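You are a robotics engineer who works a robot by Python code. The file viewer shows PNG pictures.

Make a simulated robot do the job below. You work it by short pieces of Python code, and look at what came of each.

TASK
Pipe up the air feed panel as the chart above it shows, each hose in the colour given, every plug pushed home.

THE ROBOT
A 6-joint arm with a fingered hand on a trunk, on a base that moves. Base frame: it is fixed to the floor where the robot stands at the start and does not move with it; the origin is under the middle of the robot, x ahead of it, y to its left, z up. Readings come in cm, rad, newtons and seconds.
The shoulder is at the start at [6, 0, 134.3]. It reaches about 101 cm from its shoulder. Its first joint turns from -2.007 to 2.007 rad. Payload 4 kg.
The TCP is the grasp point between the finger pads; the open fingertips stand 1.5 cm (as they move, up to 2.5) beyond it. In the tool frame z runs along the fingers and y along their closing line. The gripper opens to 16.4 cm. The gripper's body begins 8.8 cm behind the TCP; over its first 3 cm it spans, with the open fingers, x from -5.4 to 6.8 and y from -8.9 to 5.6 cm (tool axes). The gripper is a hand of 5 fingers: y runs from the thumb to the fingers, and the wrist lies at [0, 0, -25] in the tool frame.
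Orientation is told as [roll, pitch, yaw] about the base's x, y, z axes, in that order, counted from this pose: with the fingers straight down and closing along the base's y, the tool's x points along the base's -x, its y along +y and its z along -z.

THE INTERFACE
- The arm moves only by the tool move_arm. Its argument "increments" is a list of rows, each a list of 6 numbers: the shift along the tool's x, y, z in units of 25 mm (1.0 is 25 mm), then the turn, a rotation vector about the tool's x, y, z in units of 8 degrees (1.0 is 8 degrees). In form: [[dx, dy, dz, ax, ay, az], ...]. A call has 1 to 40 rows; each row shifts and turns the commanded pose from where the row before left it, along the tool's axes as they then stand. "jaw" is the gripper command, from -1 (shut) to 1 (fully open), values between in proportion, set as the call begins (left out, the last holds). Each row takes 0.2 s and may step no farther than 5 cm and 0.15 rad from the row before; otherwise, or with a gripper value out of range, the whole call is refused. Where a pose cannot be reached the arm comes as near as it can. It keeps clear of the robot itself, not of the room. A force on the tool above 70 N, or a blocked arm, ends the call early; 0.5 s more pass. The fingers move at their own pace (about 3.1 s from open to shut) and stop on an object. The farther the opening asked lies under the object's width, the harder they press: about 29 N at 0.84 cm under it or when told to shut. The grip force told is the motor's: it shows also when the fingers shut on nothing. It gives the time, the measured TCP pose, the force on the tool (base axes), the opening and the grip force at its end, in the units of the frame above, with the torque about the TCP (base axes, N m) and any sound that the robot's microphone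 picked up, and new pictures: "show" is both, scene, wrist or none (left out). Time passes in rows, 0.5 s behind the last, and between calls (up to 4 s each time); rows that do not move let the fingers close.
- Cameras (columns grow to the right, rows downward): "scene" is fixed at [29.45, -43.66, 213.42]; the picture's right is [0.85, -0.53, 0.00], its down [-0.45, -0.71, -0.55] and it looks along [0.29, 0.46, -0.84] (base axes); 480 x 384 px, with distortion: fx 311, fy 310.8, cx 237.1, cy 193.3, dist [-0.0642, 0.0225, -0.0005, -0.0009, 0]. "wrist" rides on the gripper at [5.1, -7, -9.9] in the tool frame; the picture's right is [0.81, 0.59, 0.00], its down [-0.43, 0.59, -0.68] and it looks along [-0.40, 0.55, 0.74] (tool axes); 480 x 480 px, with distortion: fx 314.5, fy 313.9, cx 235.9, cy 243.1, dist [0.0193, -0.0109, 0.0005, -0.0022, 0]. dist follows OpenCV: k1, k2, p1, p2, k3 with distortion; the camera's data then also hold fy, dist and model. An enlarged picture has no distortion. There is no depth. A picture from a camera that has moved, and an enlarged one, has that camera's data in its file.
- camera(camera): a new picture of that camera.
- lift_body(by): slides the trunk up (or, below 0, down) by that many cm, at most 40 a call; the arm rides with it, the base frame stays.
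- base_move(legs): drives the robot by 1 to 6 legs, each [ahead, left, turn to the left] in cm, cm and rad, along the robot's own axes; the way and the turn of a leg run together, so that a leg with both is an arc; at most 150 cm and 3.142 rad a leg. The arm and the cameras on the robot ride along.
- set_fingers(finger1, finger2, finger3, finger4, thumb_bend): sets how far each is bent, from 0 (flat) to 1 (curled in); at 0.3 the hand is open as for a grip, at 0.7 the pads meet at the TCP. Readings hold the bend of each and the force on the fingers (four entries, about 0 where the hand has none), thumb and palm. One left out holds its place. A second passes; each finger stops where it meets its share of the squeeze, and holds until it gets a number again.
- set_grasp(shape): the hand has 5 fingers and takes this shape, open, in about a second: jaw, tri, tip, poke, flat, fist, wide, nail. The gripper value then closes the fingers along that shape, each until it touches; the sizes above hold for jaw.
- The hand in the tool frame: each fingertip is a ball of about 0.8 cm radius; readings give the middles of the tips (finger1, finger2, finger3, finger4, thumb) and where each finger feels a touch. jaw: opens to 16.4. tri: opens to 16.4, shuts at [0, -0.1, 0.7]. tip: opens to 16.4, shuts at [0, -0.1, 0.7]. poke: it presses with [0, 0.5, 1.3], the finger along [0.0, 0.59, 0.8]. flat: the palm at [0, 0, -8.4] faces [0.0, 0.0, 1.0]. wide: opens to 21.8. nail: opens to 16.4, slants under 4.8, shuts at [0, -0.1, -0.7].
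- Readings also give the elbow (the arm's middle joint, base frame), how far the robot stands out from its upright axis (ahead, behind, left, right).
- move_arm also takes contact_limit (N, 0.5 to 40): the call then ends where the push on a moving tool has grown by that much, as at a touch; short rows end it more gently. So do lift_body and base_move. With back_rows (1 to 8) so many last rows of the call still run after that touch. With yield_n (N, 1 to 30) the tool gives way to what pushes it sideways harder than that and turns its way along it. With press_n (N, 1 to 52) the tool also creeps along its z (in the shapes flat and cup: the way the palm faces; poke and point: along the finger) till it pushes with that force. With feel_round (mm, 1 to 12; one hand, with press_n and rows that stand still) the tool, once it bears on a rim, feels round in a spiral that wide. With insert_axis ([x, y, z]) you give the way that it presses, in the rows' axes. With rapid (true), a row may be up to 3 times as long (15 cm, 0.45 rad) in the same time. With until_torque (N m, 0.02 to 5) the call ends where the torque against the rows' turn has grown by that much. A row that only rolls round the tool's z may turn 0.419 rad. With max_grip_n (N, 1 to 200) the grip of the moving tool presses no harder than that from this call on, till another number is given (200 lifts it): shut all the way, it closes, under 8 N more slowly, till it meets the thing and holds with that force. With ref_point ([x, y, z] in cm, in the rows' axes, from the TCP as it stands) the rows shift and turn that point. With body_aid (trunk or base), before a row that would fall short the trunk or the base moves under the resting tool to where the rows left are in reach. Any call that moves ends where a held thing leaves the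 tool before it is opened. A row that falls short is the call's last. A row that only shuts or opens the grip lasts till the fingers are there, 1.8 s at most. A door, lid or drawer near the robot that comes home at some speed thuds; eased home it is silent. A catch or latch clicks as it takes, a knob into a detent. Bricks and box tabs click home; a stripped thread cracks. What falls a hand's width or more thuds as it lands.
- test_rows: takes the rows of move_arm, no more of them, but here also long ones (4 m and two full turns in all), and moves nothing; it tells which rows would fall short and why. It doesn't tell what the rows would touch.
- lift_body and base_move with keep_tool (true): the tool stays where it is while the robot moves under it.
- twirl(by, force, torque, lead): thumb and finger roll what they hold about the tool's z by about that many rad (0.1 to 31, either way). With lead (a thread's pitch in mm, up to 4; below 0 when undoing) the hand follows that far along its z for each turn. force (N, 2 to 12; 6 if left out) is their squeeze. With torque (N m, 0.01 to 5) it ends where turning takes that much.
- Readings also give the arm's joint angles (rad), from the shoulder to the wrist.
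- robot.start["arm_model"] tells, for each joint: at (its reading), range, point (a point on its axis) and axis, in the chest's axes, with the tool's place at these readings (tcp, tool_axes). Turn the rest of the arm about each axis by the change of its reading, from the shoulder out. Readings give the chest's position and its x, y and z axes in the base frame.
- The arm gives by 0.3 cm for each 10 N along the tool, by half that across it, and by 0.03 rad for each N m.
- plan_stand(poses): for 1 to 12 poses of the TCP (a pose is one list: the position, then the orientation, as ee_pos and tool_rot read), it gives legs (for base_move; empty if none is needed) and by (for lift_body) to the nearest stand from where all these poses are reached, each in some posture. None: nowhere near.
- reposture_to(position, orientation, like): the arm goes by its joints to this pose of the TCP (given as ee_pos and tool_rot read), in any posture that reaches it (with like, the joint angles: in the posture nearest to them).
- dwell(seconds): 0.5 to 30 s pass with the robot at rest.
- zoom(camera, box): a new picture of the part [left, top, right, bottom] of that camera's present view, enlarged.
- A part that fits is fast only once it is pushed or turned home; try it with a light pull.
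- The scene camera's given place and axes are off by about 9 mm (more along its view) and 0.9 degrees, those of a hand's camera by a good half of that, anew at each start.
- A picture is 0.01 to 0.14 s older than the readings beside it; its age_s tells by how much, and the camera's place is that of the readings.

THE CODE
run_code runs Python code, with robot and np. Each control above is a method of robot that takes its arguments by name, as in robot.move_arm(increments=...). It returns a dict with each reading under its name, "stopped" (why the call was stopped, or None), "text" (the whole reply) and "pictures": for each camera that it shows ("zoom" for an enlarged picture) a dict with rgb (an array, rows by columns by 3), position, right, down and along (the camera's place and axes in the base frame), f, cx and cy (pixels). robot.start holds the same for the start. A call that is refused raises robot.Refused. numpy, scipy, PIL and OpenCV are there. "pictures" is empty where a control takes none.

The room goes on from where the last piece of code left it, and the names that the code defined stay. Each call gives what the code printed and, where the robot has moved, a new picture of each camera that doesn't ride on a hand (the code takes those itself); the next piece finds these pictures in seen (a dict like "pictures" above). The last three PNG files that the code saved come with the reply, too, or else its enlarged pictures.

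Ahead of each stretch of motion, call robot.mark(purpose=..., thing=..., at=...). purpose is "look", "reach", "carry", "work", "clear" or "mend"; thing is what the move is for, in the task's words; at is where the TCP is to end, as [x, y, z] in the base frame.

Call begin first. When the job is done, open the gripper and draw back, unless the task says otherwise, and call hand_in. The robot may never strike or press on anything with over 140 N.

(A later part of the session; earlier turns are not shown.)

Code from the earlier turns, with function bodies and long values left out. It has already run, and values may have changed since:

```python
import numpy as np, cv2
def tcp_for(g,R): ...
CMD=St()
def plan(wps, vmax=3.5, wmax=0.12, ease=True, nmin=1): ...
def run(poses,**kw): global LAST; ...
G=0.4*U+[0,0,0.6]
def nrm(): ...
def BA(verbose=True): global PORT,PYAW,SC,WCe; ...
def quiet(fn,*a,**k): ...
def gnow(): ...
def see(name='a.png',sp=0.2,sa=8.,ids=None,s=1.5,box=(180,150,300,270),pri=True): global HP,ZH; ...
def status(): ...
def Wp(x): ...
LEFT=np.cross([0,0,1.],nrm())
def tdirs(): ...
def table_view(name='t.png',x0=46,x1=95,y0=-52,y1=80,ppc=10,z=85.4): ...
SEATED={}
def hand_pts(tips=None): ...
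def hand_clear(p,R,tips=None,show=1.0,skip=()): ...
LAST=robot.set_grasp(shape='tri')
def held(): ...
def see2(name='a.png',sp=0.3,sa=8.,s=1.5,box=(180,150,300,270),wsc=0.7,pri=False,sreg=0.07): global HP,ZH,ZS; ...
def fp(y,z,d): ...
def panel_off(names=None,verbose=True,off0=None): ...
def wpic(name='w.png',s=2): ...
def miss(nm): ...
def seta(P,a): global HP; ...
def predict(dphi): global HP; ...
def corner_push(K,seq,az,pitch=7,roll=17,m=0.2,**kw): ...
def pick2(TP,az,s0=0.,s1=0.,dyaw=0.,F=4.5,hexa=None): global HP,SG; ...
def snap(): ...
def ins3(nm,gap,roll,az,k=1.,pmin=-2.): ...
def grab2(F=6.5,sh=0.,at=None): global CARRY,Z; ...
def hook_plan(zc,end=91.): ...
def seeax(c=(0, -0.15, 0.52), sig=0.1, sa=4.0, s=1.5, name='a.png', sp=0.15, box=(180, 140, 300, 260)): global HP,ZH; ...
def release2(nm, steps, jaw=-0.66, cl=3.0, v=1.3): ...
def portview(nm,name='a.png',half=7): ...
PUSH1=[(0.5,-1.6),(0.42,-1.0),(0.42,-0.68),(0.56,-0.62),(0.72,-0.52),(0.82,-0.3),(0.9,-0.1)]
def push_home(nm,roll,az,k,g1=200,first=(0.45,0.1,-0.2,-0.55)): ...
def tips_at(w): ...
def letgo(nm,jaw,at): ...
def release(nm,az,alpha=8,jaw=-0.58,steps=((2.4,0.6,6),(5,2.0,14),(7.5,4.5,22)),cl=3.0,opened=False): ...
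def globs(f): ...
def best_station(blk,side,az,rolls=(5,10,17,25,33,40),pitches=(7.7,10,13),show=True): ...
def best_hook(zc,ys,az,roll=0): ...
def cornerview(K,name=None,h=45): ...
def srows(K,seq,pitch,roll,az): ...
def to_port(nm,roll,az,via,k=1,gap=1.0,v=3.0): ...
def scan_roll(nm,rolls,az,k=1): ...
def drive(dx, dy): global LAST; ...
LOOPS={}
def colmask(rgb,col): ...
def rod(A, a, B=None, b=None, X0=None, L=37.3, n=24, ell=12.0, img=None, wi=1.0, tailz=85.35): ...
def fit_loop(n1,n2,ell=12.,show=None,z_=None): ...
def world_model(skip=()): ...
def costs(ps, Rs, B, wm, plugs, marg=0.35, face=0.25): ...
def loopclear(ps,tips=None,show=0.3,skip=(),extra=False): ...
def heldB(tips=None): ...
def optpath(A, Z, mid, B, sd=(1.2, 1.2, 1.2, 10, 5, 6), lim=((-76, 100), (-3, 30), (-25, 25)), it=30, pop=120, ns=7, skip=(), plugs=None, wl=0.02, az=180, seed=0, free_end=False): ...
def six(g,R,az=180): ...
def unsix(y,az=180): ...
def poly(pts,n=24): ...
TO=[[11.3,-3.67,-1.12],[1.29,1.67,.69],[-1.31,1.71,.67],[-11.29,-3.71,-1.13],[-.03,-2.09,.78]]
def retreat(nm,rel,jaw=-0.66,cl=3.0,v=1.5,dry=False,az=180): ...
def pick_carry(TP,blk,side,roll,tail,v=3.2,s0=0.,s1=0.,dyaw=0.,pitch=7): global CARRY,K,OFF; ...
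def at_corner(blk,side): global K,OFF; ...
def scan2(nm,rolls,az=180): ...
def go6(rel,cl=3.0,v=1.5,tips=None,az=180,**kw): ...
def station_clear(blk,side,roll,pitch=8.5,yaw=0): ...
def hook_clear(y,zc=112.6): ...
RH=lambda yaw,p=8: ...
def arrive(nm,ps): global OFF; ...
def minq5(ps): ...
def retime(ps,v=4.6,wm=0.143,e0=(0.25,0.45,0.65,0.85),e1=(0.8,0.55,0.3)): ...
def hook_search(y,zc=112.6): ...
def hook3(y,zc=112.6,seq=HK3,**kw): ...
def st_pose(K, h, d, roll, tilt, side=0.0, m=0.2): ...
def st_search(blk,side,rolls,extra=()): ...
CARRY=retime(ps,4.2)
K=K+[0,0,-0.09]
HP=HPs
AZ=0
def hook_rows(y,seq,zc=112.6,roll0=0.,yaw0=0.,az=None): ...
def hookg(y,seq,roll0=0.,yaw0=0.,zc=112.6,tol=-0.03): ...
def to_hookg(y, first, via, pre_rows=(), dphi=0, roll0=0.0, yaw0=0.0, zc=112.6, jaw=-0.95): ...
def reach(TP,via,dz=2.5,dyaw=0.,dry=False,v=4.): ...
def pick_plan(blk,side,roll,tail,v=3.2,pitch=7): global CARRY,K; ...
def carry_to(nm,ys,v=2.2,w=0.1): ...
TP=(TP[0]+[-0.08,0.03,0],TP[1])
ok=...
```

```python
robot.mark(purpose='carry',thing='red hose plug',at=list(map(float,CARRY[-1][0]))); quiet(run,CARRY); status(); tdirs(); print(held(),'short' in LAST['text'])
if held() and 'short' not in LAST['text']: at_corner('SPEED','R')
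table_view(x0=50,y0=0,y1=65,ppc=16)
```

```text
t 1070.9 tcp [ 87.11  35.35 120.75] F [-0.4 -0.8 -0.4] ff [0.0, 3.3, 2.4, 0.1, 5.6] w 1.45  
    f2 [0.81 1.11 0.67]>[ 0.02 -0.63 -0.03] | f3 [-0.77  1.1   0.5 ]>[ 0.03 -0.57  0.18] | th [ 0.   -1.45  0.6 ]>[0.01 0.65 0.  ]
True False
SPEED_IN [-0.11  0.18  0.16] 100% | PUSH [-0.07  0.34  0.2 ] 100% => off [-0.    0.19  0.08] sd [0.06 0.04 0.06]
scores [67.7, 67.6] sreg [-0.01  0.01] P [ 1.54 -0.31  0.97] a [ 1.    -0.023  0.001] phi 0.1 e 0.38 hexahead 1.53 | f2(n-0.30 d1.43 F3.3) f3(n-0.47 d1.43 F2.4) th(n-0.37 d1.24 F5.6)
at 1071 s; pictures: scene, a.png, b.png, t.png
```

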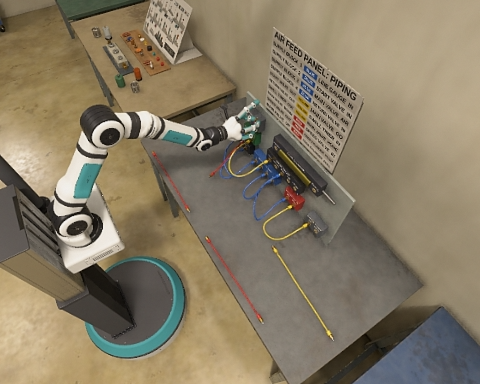

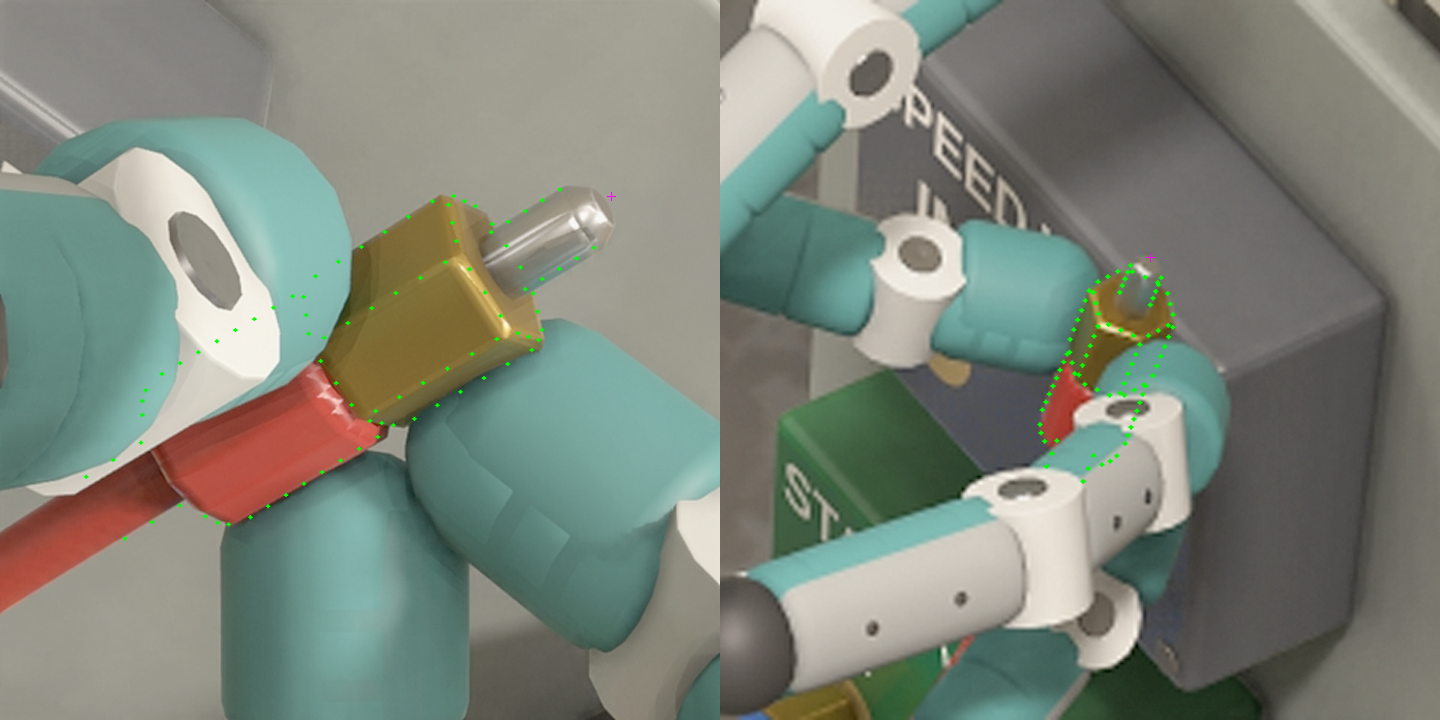

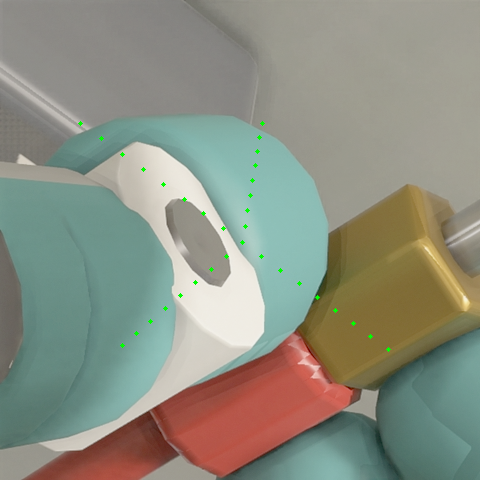

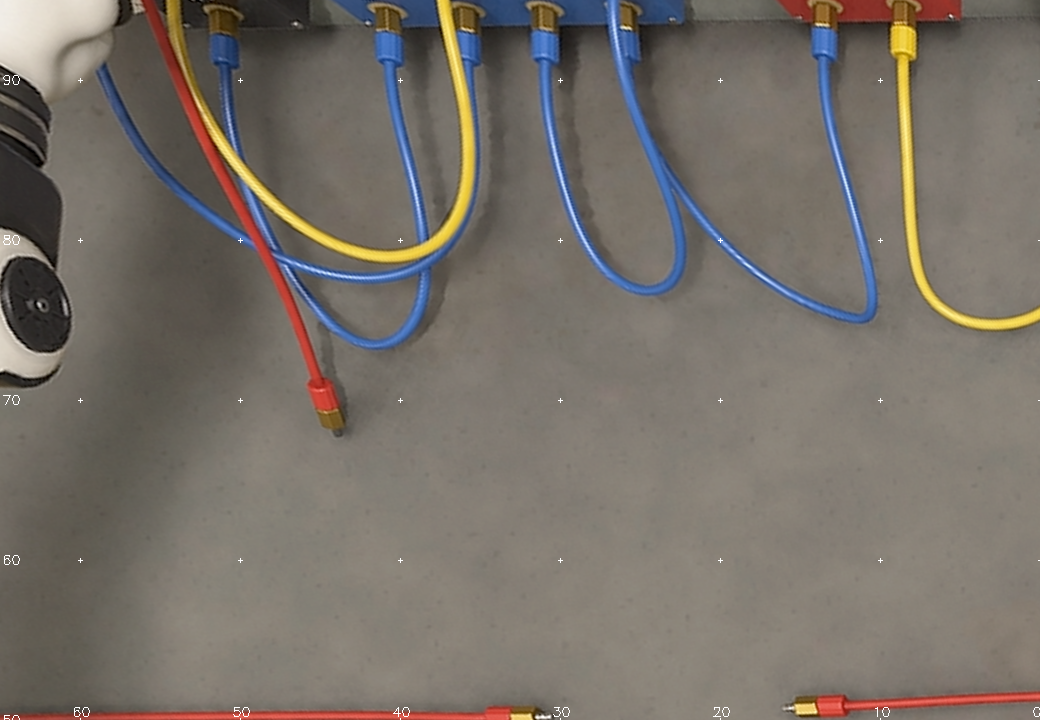

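```python
K=K+[0,0.03,-0.06]
robot.mark(purpose='work',thing='red hose plug: tip it in the fingers at the block corner',at=list(map(float,K-0.6*nrm())))
corner_push(K,PUSH1+[(.93,.08),(.95,.22)],AZ,9.5,12); predict(33); im=see2(sp=.25,sa=9)
```

```text
t 1073.1 tcp [ 89.97  35.62 120.5 ] F [-1.3 -0.1 -0.4] ff [0.0, 3.6, 1.5, 0.0, 5.2] w 1.48  
    f2 [0.91 1.11 0.62]>[-0.12 -0.57  0.09] | f3 [-0.92  0.94  0.49]>[ 0.2  -0.48 -0.28] | th [-0.02 -1.29  0.53]>[ 0.16  0.56 -0.03]
scores [63.7, 63.7] sreg [-0.01  0.06] P [ 1.14 -0.24  1.46] a [ 0.708 -0.007  0.706] phi 44.9 e -0.16 hexahead 1.46 | f2(n-0.43 d1.41 F3.6) f3(n0.77 d1.40 F1.5) th(n0.16 d1.07 F5.2)
at 1073 s; pictures: scene, a.png
```

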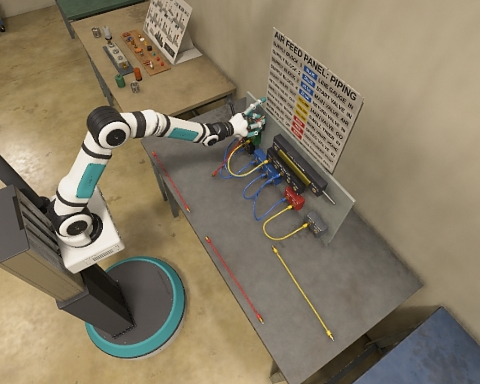

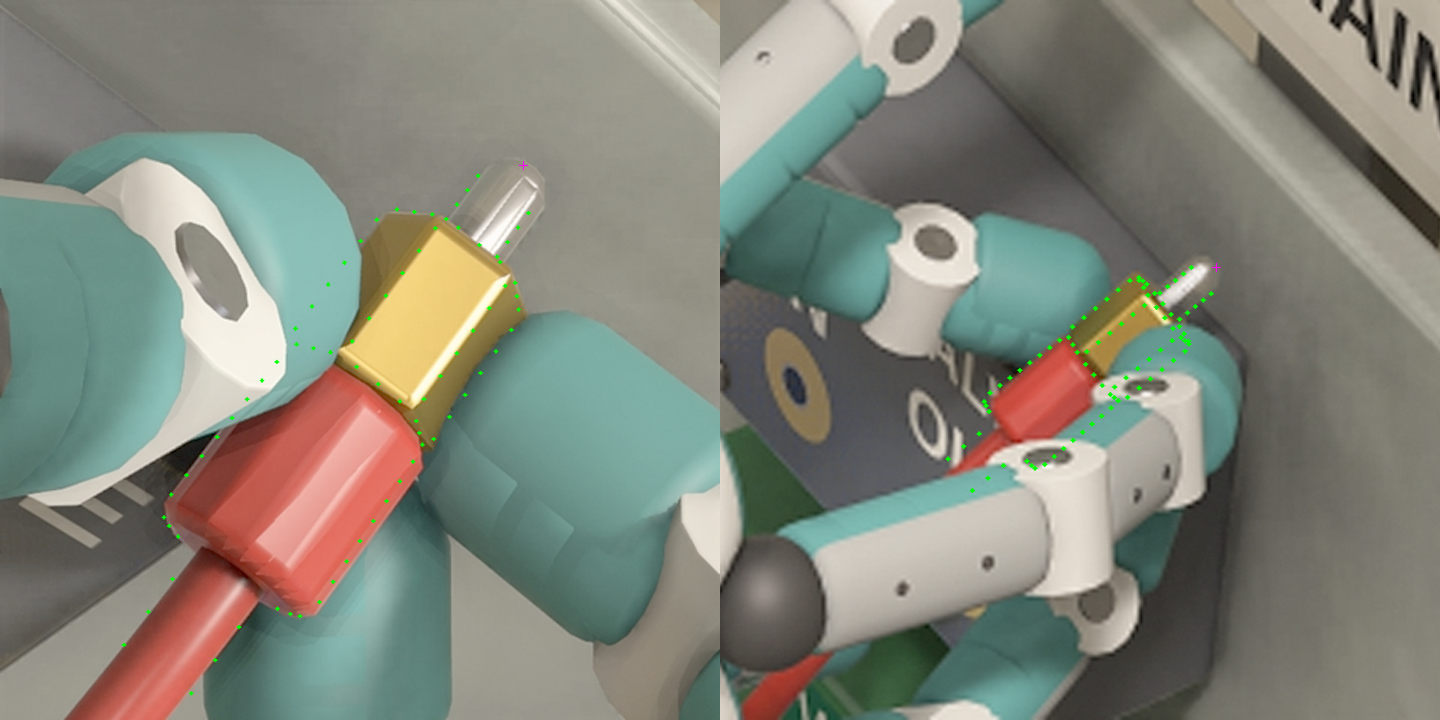

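```python
to_hookg(36.5,(-2.35,-0.95,1.2,-3,4),[(35.6,119,-2.4),(36.3,111.6,-2.4)],roll0=-6); OFF=panel_off(); im=see2(sp=.15,sa=5); _=hook_plan(112.6)
```

```text
clear {'f1-SPEED': (0.27, 11)}
loops {}
t 1076.1 tcp [ 88.64  36.45 110.38] F [ 0.2 -0.3 -0.4] ff [0.0, 3.7, 2.2, 0.1, 5.0] w 1.31  
    f2 [0.78 1.08 0.65]>[-0.12 -0.45  0.05] | f3 [-0.77  1.09  0.49]>[ 0.29 -0.48 -0.26] | th [ 0.08 -1.2   0.63]>[ 0.05  0.49 -0.17]
SPEED_OUT [-0.1   0.13 -0.01] 100% => off [-0.08  0.13 -0.01] sd [0.13 0.07 0.03]
scores [58.4, 57.9] sreg [0.03 0.01] P [ 1.14 -0.22  1.52] a [ 0.715 -0.032  0.698] phi 44.3 e -0.11 hexahead 1.43 | f2(n-0.37 d1.33 F3.7) f3(n0.60 d1.38 F2.2) th(n0.10 d1.02 F5.0)
hexahead 1.51 phi 44 pin centre in by 0.42 [[110.38, -1.0], [110.68, -1.0], [110.94, -1.24], [111.23, -1.43], [111.55, -1.57], [111.89, -1.66], [112.24, -1.68]]
at 1076 s; pictures: scene, a.png
```

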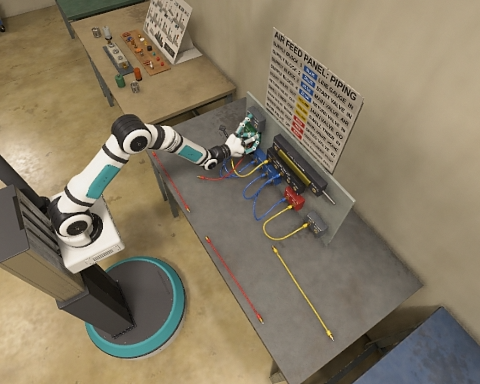

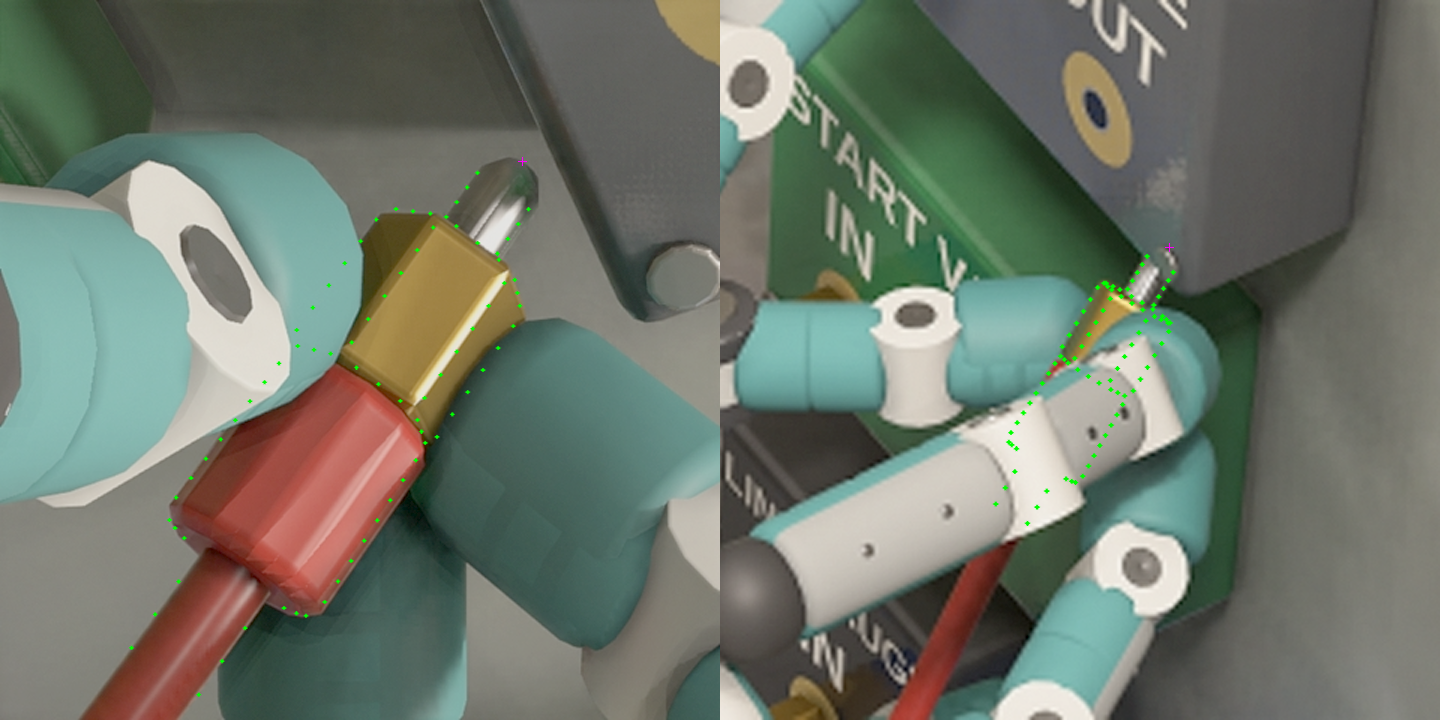

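```python
HK6=[(-2.15,-0.8,1,-4,5),(-1.92,-0.77,1,-4,5),(-1.68,-1.05,1,-3.5,4),(-1.4,-1.32,.9,-2.5,3),(-1.08,-1.53,.8,-1.5,2),(-.72,-1.66,.6,-.5,1),(-.38,-1.7,.5,0,0)]
im=hookg(36.5,HK6,roll0=-6)
```

```text
clear {'f1-SPEED': (0.2, 1), 'f2-SPEED': (0.4, 1)}
t 1078.6 tcp [ 87.8   36.4  112.24] F [ 0.3 -0.7 -1.1] ff [0.0, 2.0, 2.2, 0.0, 3.1] w 1.16  
    f2 [0.57 0.89 0.59]>[-0.25 -0.26 -0.01] | f3 [-0.81  1.01  0.53]>[ 0.42 -0.48 -0.09] | th [-0.01 -1.09  0.46]>[ 0.05  0.41 -0.01]
scores [36.8, 36.8, 36.8] P [ 0.   -0.19  1.81] a [-0.015 -0.014  1.   ] phi 90.8 e -0.08 hexahead 1.30 | f2(n-0.55 d1.20 F2.0) f3(n0.83 d1.45 F2.2) th(n0.03 d0.92 F3.1)
at 1079 s; pictures: scene, a.png
```

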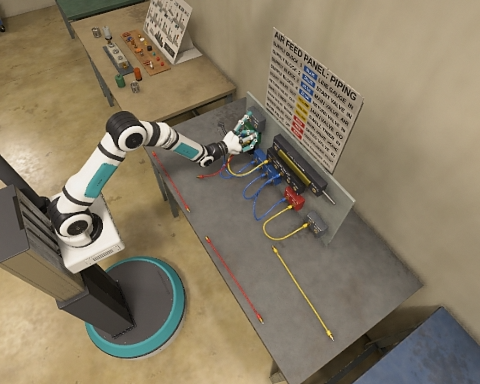

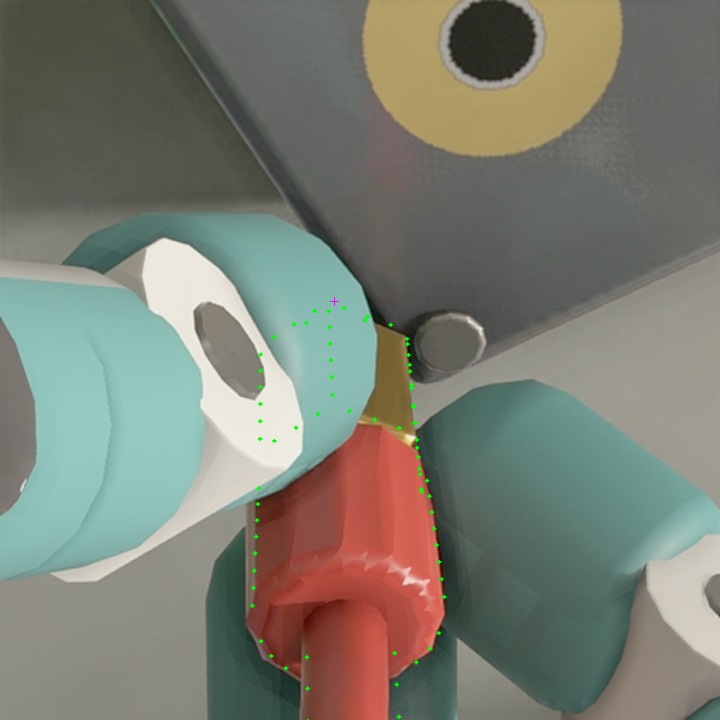

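```python
quiet(run,hook_rows(36.5,[(-.4,-1.7,.5,0,0)]*2,roll0=-6),max_grip_n=16); status(); tdirs()
NM='DOWN'; seta([0.02,-0.24,1.85],[0.02,-0.01,1]); scan2(NM,(62,65,68),0); ROLL=66
B=heldB(); Zs=six(*ins3(NM,1.0,ROLL,0,1),0); A=six(fp(36.0,111.6,-3.4),CMD.R,0)
M=optpath(A,Zs,[Zs+[-0.5,7.5,6.5,-38,3,0],Zs+[-0.3,2,2.8,-2,1,0],Zs+[-0.2,1.2,0.5,0,0,0]],B,sd=(.4,.6,.6,4,2,2),wl=0.03,lim=((-70,69),(-2,30),(-25,25)),az=0); print((M-Zs).round(1))
ps,ok=carry_to(NM,[A]+list(M)+[Zs]); print(ok)
```

```text
t 1083.4 tcp [ 87.8   36.4  112.22] F [ 0.2 -0.6 -0.4] ff [0.0, 7.9, 8.3, 0.0, 12.7] w 1.18  
    f2 [0.6  0.86 0.47]>[-0.39 -0.38  0.01] | f3 [-0.83  0.85  0.52]>[ 0.32 -0.24  0.01] | th [-0.04 -0.93  0.53]>[ 0.06  0.25 -0.01]
62 [  9.  57.  93. -12. -60. 158.] m14 {'f2-plug AIR': 0.48} loops {'f4-GO': (-0.95, 'row 0', 'f42', '6cm'), 'f2-AIR': (-0.34, 'row 0', 'f22', '6cm'), 'pa-GO': (-0.09, 'row 0', 'palm', '9cm')}
65 [  9.  57.  93. -12. -60. 161.] m11 {'f2-plug AIR': 0.67} loops {'f4-GO': (-0.74, 'row 0', 'f42', '6cm'), 'f2-AIR': (-0.12, 'row 0', 'f22', '6cm'), 'pa-GO': (-0.09, 'row 0', 'palm', '9cm')}
68 [  9.  57.  93. -12. -60. 164.] m8 {'f1-MAIN': 0.55} loops {'f4-GO': (-0.51, 'row 0', 'f42', '6cm'), 'pa-GO': (-0.1, 'row 0', 'palm', '9cm'), 'f2-AIR': (0.1, 'row 0', 'f22', '7cm')}
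cost 1.10
[[ -0.7   9.3   6.2 -55.6   0.7  -0.1]
 [ -0.8   4.5   4.2 -35.    1.5   0.3]
 [ -0.2   0.9   0.4  -0.3   0.3  -0.5]]
rows 16 margin 11 deg, max dq 0.13, min|q5| 56, end q [  9.  56.  97. -12. -63. 161.]
clear {}
loops {'f2-AIR': (-0.25, 'row 15', 'f22', '8cm'), 'f4-GO': (-0.08, 'row 15', 'f42', '8cm'), 'pa-GO': (0.11, 'row 13', 'palm', '10cm')}
True
at 1083 s; pictures: scene
```

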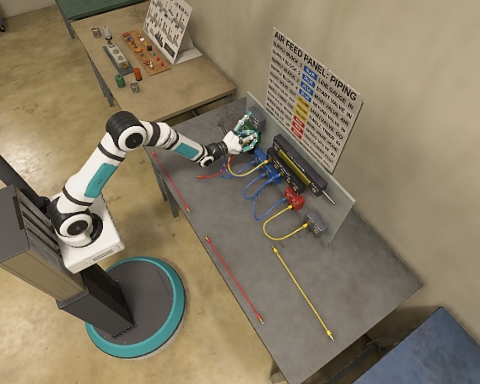

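```python
arrive(NM,ps); table_view(x0=46,y0=0,y1=65,ppc=16)
```

```text
t 1087.1 tcp [ 86.46  21.09 103.82] F [ 0.8 -0.2 -0.2] ff [0.0, 8.7, 8.1, 0.1, 12.7] w 1.19  
    f2 [0.56 0.76 0.49]>[-0.29 -0.33  0.05] | f3 [-0.83  0.85  0.52]>[ 0.24 -0.29 -0.07] | th [-0.04 -0.93  0.53]>[ 0.05  0.22 -0.06]
DOWN [-0.01  0.14  0.1 ] 71% => off [-0.02  0.14  0.1 ] sd [0.19 0.08 0.13]
scores [60.4, 60.3] sreg [-0.04 -0.  ] P [-0.03 -0.14  1.72] a [ 0.056 -0.001  0.998] phi 86.8 e 0.01 hexahead 1.20 | f2(n-0.66 d1.11 F8.7) f3(n0.73 d1.23 F8.1) th(n-0.06 d0.80 F12.7)
pin end: gap 1.23 left -0.11 up -0.25 | tilt left -2.1 up 0.4
at 1087 s; pictures: scene, a.png, t.png
```

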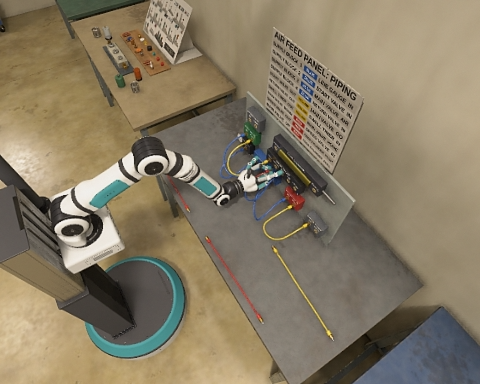

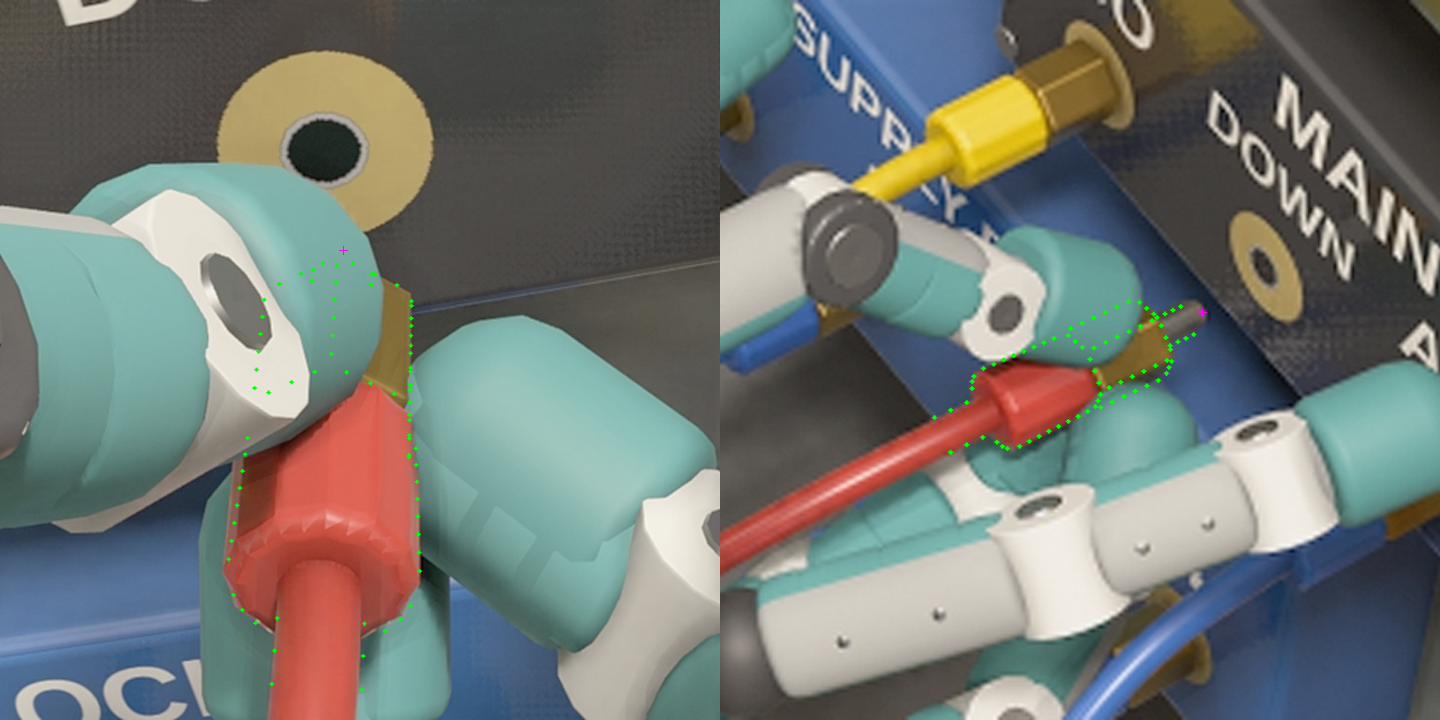

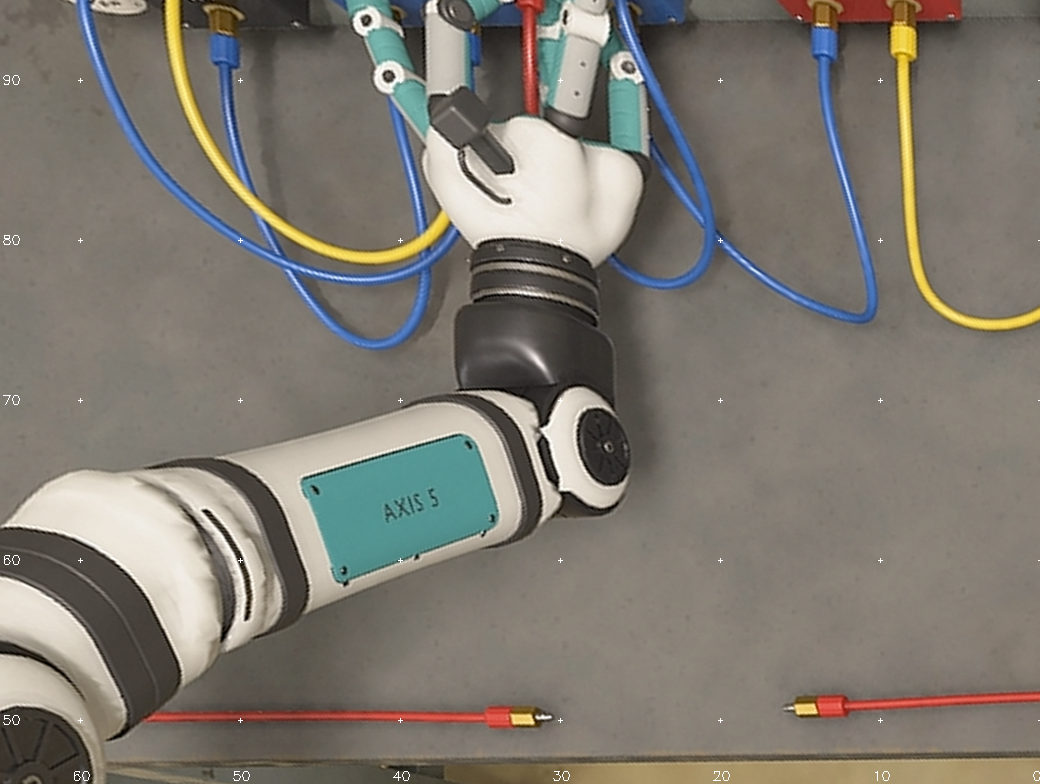

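```python
def insert(nm,roll,g1=200):
    global OFF
    g,R=ins3(nm,0.4,roll,AZ,1); quiet(run,plan([(g,R)],1.0,0.06,False)); status(); OFF=panel_off(); see2(sp=.1,sa=3); miss(nm)
    e=Wp(HP[0]+HP[1][:,0])-PORT[nm]-OFF; a=CMD.R@HP[1][:,0]; g,R=ins3(nm,-1.2,roll,AZ,1); hc=hand_clear(tcp_for(g,R)-OFF,R,None,0.6); print(hc)
    if np.hypot(e@LEFT,e[2])<0.22 and a@nrm()>np.cos(np.radians(4)) and min(hc.values(),default=1)>0:
        ok=push_home(nm,roll,AZ,1,g1=g1,first=(0.15,-0.2,-0.55)); print(ok); portview(nm,'b.png',half=10); return ok
    print('not pushed')
seta([0.0,-0.17,1.7],[0.05,0,1]); ok=insert(NM,ROLL)
```

```text
t 1087.7 tcp [ 87.28  21.07 104.  ] F [-0.4  0.3 -0.4] ff [0.0, 8.6, 8.2, 0.0, 12.8] w 1.19  
DOWN [-0.06  0.15  0.06] 54% => off [-0.05  0.15  0.06] sd [0.18 0.08 0.13]
scores [59.2, 59.2] sreg [-0.03 -0.04] P [-0.05 -0.11  1.75] a [ 0.056 -0.002  0.998] phi 86.8 e 0.03 hexahead 1.23 | f2(n-0.68 d1.10 F8.6) f3(n0.71 d1.19 F8.2) th(n-0.08 d0.83 F12.8)
pin end: gap 0.32 left 0.00 up -0.03 | tilt left -0.3 up 0.3
{'th-MAIN': 0.19, 'f2-MAIN': 0.2, 'f3-MAIN': 0.25, 'f1-MAIN': 0.44, 'f2-plug AIR': 0.51}
t 1089.1 tcp [ 88.15  21.06 104.04] F [-4.7  0.  -1.2] ff [0.0, 16.7, 15.6, 0.0, 25.4] w 1.21  
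t 1090.1 tcp [ 89.2   21.08 104.04] F [-14.   -1.7   1.7] ff [0.0, 17.9, 15.8, 0.1, 28.8] w 1.25  ['heard: snap']
t 1090.9 tcp [ 88.33  21.07 104.04] F [ 2.2 -0.9 -0.1] ff [0.0, 16.5, 15.2, 0.1, 24.3] w 1.22  
gap at the pull -0.73
True
at 1091 s; pictures: scene, a.png, b.png
```

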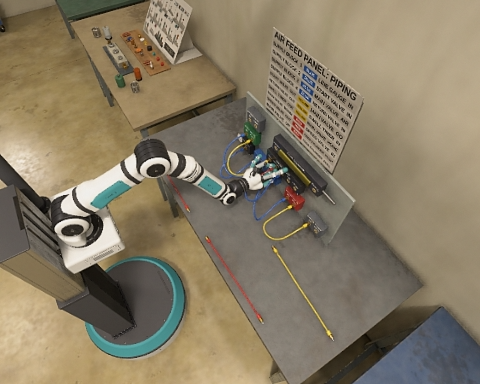

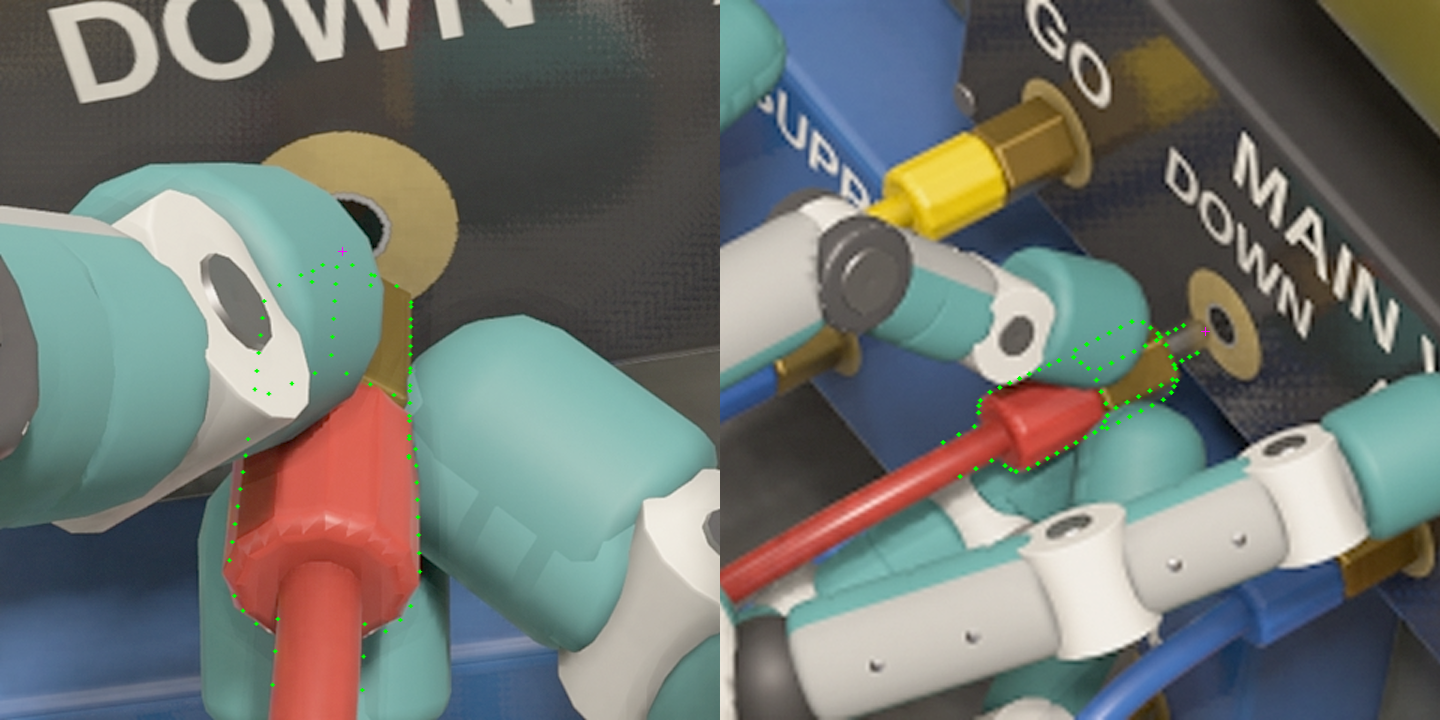

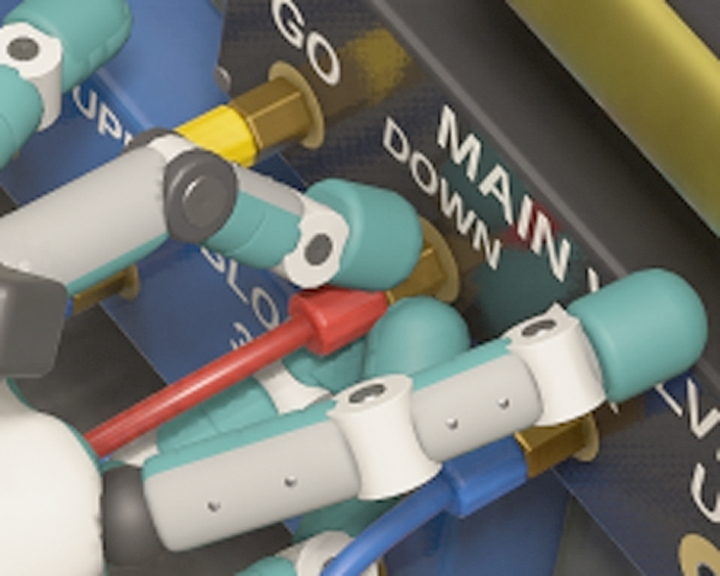

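```python
import inspect, types
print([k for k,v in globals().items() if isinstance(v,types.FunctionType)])
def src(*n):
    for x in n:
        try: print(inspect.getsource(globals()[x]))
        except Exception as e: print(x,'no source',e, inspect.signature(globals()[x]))
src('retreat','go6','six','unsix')
```

```text
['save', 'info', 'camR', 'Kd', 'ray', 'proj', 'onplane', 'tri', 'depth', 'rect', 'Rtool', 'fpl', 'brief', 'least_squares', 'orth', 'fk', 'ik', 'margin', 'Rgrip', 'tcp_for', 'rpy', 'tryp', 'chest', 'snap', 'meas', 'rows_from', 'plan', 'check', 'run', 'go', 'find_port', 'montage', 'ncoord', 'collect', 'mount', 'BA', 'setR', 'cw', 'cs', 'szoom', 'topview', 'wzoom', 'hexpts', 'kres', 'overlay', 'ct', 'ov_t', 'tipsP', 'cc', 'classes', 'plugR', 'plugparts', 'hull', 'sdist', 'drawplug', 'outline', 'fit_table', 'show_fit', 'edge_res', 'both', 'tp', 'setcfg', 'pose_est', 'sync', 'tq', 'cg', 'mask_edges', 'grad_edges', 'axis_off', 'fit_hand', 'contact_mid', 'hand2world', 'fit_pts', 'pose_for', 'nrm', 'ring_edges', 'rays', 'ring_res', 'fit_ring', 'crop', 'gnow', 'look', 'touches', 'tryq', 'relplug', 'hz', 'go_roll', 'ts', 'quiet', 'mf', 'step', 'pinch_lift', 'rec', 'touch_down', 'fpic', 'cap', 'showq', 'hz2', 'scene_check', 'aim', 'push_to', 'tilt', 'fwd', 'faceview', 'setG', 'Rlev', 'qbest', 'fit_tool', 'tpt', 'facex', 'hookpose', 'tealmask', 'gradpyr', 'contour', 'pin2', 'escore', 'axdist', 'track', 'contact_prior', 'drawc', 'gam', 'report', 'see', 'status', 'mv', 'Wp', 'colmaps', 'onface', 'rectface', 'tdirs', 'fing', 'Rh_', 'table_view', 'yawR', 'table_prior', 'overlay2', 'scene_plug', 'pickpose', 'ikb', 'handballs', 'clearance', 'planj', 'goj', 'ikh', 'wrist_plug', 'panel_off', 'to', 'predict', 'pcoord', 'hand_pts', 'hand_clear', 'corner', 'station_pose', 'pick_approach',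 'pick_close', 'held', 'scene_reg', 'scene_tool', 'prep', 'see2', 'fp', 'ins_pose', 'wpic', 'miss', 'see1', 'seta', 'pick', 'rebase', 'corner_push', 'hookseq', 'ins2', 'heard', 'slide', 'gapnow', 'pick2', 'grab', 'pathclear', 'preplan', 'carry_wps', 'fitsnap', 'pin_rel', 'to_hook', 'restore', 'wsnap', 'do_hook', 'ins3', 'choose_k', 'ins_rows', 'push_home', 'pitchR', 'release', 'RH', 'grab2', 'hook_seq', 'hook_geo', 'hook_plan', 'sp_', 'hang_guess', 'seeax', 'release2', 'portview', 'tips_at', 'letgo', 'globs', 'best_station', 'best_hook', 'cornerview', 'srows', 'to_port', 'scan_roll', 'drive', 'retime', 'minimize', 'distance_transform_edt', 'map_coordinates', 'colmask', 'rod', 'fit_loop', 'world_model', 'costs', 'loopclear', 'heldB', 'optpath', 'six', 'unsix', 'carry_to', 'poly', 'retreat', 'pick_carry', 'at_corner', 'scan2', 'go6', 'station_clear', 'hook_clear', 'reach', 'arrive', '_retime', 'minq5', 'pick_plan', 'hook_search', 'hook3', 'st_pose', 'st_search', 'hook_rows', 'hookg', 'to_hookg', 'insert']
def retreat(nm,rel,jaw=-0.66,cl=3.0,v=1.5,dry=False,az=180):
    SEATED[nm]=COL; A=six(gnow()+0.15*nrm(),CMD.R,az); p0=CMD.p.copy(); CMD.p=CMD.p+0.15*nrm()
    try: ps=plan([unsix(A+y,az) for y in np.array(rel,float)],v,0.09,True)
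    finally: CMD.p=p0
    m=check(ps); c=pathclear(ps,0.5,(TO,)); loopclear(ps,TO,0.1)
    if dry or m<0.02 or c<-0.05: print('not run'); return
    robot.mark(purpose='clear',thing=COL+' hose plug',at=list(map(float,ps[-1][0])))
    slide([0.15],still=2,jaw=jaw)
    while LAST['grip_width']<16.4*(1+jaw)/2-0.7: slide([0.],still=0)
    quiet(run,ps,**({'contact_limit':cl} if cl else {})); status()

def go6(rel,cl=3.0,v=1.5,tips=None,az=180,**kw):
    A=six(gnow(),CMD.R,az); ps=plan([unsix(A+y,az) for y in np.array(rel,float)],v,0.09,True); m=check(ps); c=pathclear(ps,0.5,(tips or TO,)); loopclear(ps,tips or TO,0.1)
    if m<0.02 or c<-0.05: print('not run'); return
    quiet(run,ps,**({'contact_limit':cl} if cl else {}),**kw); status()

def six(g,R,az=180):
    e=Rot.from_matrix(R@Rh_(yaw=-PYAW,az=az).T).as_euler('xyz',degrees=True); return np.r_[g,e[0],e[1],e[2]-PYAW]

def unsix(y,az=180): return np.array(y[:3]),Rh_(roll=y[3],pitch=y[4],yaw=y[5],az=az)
at 1091 s; pictures: none, as the robot has not moved
```

```python
print(LOOPS.keys(), SEATED)
rel=[(-3,0,0,-5,1,2),(-6,0,0.5,-15,5,4),(-8.5,0.3,2,-28,12,5),(-11,2,6,-42,24,6)]
retreat('DOWN',rel,az=0,dry=True)
portview('DOWN','a.png',half=12); wpic('b.png'); table_view('t.png')
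```

```text
dict_keys([('S1', 'GAUGE'), ('S4', 'RET_IN'), ('RET_OUT', 'DW_IN'), ('S2', 'START_IN'), ('S3', 'AIR'), ('START_OUT', 'GO')]) {'S4': 'blue', 'RET_IN': 'blue', 'RET_OUT': 'yellow', 'DW_IN': 'yellow', 'S1': 'blue', 'GAUGE': 'blue', 'S2': 'blue', 'START_IN': 'blue', 'S3': 'blue', 'AIR': 'blue', 'START_OUT': 'yellow', 'GO': 'yellow'}
rows 13 margin 9 deg, max dq 0.09, min|q5| 32, end q [ 12.  28. 116. -38. -32. 138.]
clear {'f2-plug AIR': (0.46, 0), 'th-plug DOWN': (0.47, 1)}
loops {'f2-AIR': (-1.19, 'row 2', 'f22', '8cm'), 'f4-GO': (-0.3, 'row 0', 'f42', '7cm'), 'pa-AIR': (-0.08, 'row 0', 'palm', '10cm')}
not run
at 1091 s; pictures: a.png, b.png, t.png
```

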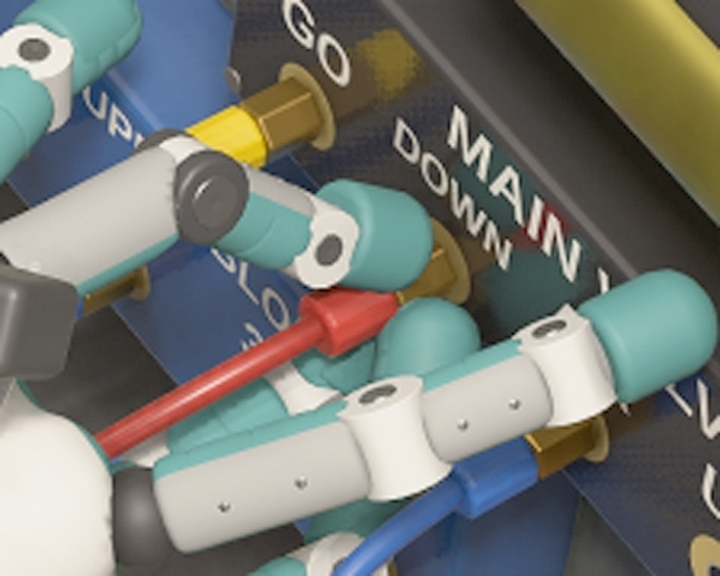

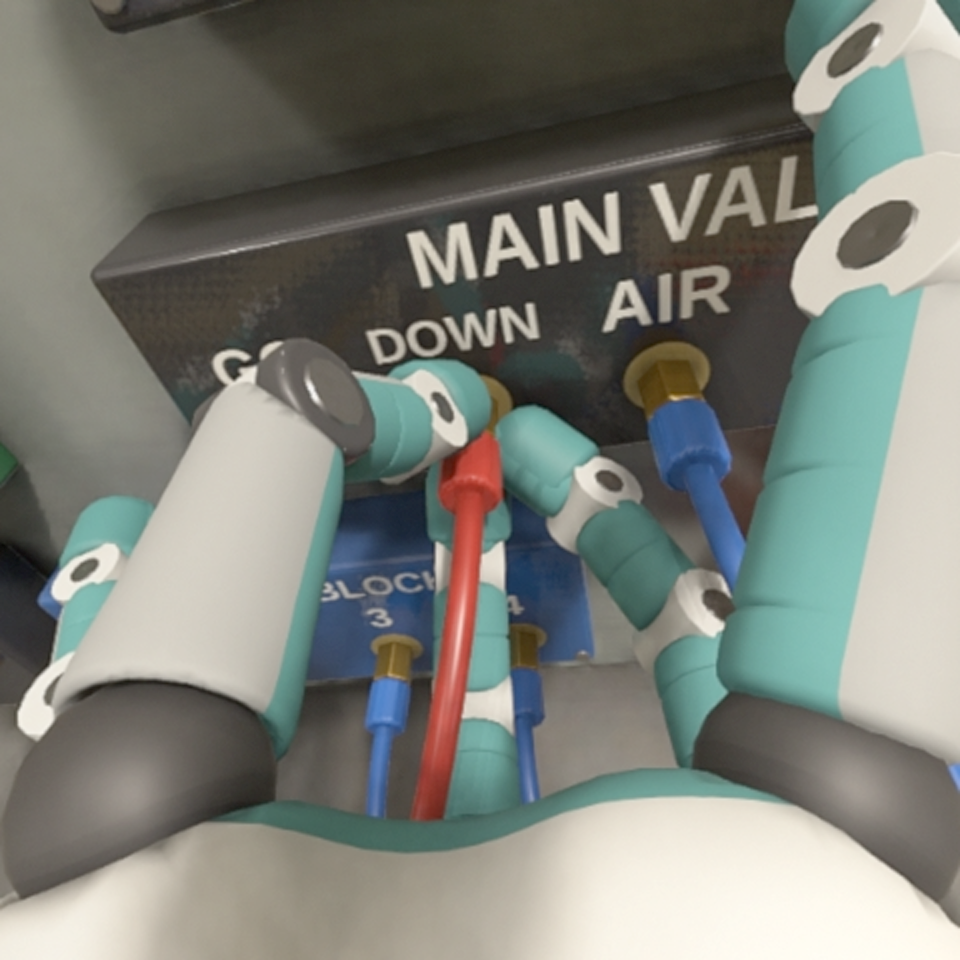

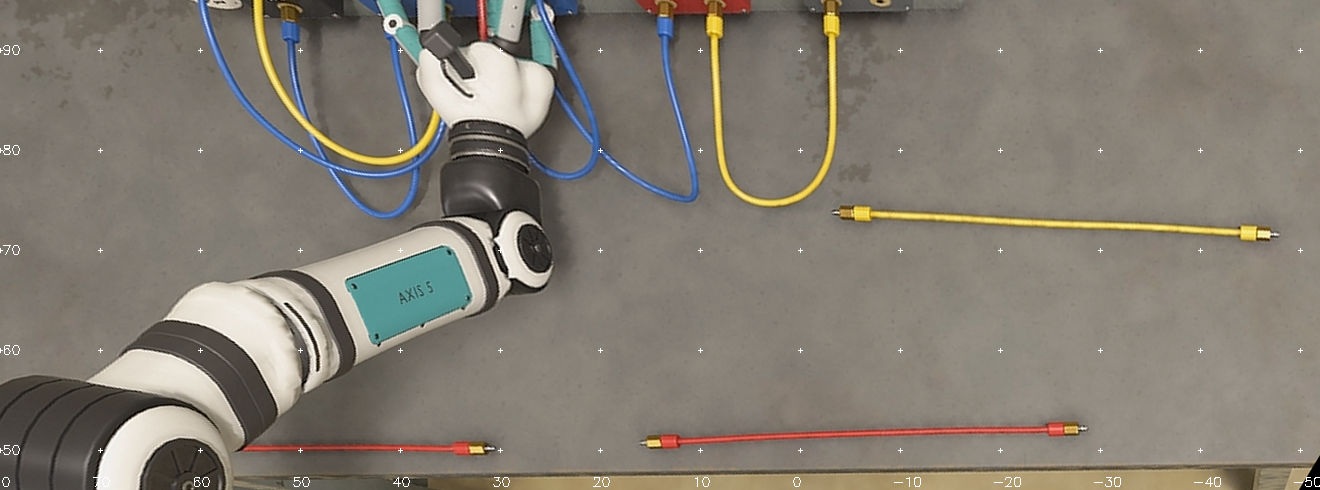

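```python
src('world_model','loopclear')
print(LOOPS[('S3','AIR')].round(1)[::-1][:14]); print(LOOPS[('START_OUT','GO')].round(1)[::-1][:14])
print(six(gnow(),CMD.R,0), PORT['DOWN'])
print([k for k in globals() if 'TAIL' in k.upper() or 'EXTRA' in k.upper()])
```

```text
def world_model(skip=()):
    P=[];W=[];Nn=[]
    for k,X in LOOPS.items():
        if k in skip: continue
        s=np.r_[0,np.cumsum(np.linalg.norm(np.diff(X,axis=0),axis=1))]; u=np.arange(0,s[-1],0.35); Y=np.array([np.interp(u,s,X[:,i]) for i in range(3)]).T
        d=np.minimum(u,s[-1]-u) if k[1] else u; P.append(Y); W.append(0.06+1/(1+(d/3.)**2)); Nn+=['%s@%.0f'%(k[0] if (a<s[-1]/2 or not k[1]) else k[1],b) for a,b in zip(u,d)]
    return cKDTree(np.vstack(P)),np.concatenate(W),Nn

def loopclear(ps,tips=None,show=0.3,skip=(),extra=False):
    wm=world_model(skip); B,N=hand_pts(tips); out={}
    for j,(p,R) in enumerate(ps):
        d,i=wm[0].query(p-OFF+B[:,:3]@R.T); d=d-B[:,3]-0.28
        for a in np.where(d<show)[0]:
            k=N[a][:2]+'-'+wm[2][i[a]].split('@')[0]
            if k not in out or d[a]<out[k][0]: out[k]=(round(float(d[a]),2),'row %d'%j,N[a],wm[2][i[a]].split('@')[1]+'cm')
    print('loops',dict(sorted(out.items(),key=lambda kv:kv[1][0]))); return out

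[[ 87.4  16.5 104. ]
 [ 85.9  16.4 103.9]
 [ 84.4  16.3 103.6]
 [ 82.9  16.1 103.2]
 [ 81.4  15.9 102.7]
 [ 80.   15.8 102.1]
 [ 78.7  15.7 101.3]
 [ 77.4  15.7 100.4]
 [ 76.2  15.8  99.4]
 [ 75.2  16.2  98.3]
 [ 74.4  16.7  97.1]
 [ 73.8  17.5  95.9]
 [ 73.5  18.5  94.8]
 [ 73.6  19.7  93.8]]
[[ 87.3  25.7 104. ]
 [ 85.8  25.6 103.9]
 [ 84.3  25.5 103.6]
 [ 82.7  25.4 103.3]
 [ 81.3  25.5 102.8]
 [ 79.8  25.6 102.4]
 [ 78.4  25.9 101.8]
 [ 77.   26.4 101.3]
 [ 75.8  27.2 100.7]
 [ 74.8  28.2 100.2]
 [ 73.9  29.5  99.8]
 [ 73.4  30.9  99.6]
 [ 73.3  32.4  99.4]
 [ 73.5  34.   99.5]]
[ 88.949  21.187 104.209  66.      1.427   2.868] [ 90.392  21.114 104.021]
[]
at 1091 s; pictures: none, as the robot has not moved
```

```python
LOOPS[('DOWN','')]=poly([(87.4,21.1,104),(84.5,21.3,103.7),(81.5,22.0,102.6),(78.5,23.3,100.5),(75,25.5,97),(71,29,92),(67,35,87),(63,42,85.4)])
A=six(gnow()+0.15*nrm(),CMD.R,0); B=hand_pts(TO)[0]
res=[]
for Zr in [(-11,2,6,-42,24,6),(-13,3,6,-30,20,6),(-13,0,7,-60,24,0)]:
    mids=A+np.array([(-3,0,0,-5,1,2),(-6,0,0.5,-15,5,4),(-8.5,0.3,2,-28,12,5)])
    M=optpath(A,A+np.array(Zr),mids,B,az=0,it=35)
    rel=np.vstack([M-A,Zr]); print(rel.round(1)); retreat('DOWN',rel,az=0,dry=True); res.append(rel)
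```

```text
cost 1.23
[[ -6.1   1.9  -1.8   2.2   4.    2.9]
 [ -8.9   0.6  -0.9 -14.5  13.8  -2.9]
 [-10.1   0.7   2.5 -27.5  19.    0.6]
 [-11.    2.    6.  -42.   24.    6. ]]
rows 17 margin 7 deg, max dq 0.09, min|q5| 32, end q [ 12.  28. 116. -38. -32. 138.]
clear {'th-plug DOWN': (0.38, 0)}
loops {'pa-DOWN': (-1.14, 'row 0', 'palm', '8cm'), 'f4-GO': (-0.37, 'row 0', 'f42', '7cm'), 'f2-AIR': (-0.24, 'row 0', 'f22', '7cm'), 'f3-DOWN': (-0.07, 'row 4', 'f32', '13cm')}
not run
cost 1.24
[[ -6.1   1.7  -1.6   4.    2.1   2.4]
 [ -9.4   0.6  -1.3 -10.2   9.6  -4.6]
 [-11.1   1.2   1.9 -22.3  12.6   0.1]
 [-13.    3.    6.  -30.   20.    6. ]]
rows 16 margin 6 deg, max dq 0.09, min|q5| 39, end q [ 12.  27. 121. -32. -39. 144.]
clear {'th-plug DOWN': (0.39, 1)}
loops {'pa-DOWN': (-1.15, 'row 0', 'palm', '8cm'), 'f4-GO': (-0.35, 'row 0', 'f42', '7cm'), 'f2-AIR': (-0.24, 'row 0', 'f22', '7cm'), 'f3-DOWN': (-0.09, 'row 4', 'f32', '13cm')}
not run
cost 1.30
[[ -6.1   1.8  -1.7   3.5   2.4   2.8]
 [ -8.8   0.6  -1.  -13.8  10.8  -5.5]
 [-11.    0.1   3.6 -32.6  16.8  -3.3]
 [-13.    0.    7.  -60.   24.    0. ]]
rows 20 margin 6 deg, max dq 0.10, min|q5| 31, end q [ 12.  24. 120. -28. -31. 114.]
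clear {'th-plug DOWN': (0.37, 1)}
loops {'pa-DOWN': (-1.13, 'row 0', 'palm', '8cm'), 'f4-GO': (-0.36, 'row 0', 'f42', '7cm'), 'f2-AIR': (-0.24, 'row 0', 'f22', '7cm'), 'f3-DOWN': (-0.08, 'row 4', 'f32', '13cm')}
not run
at 1091 s; pictures: none, as the robot has not moved
```

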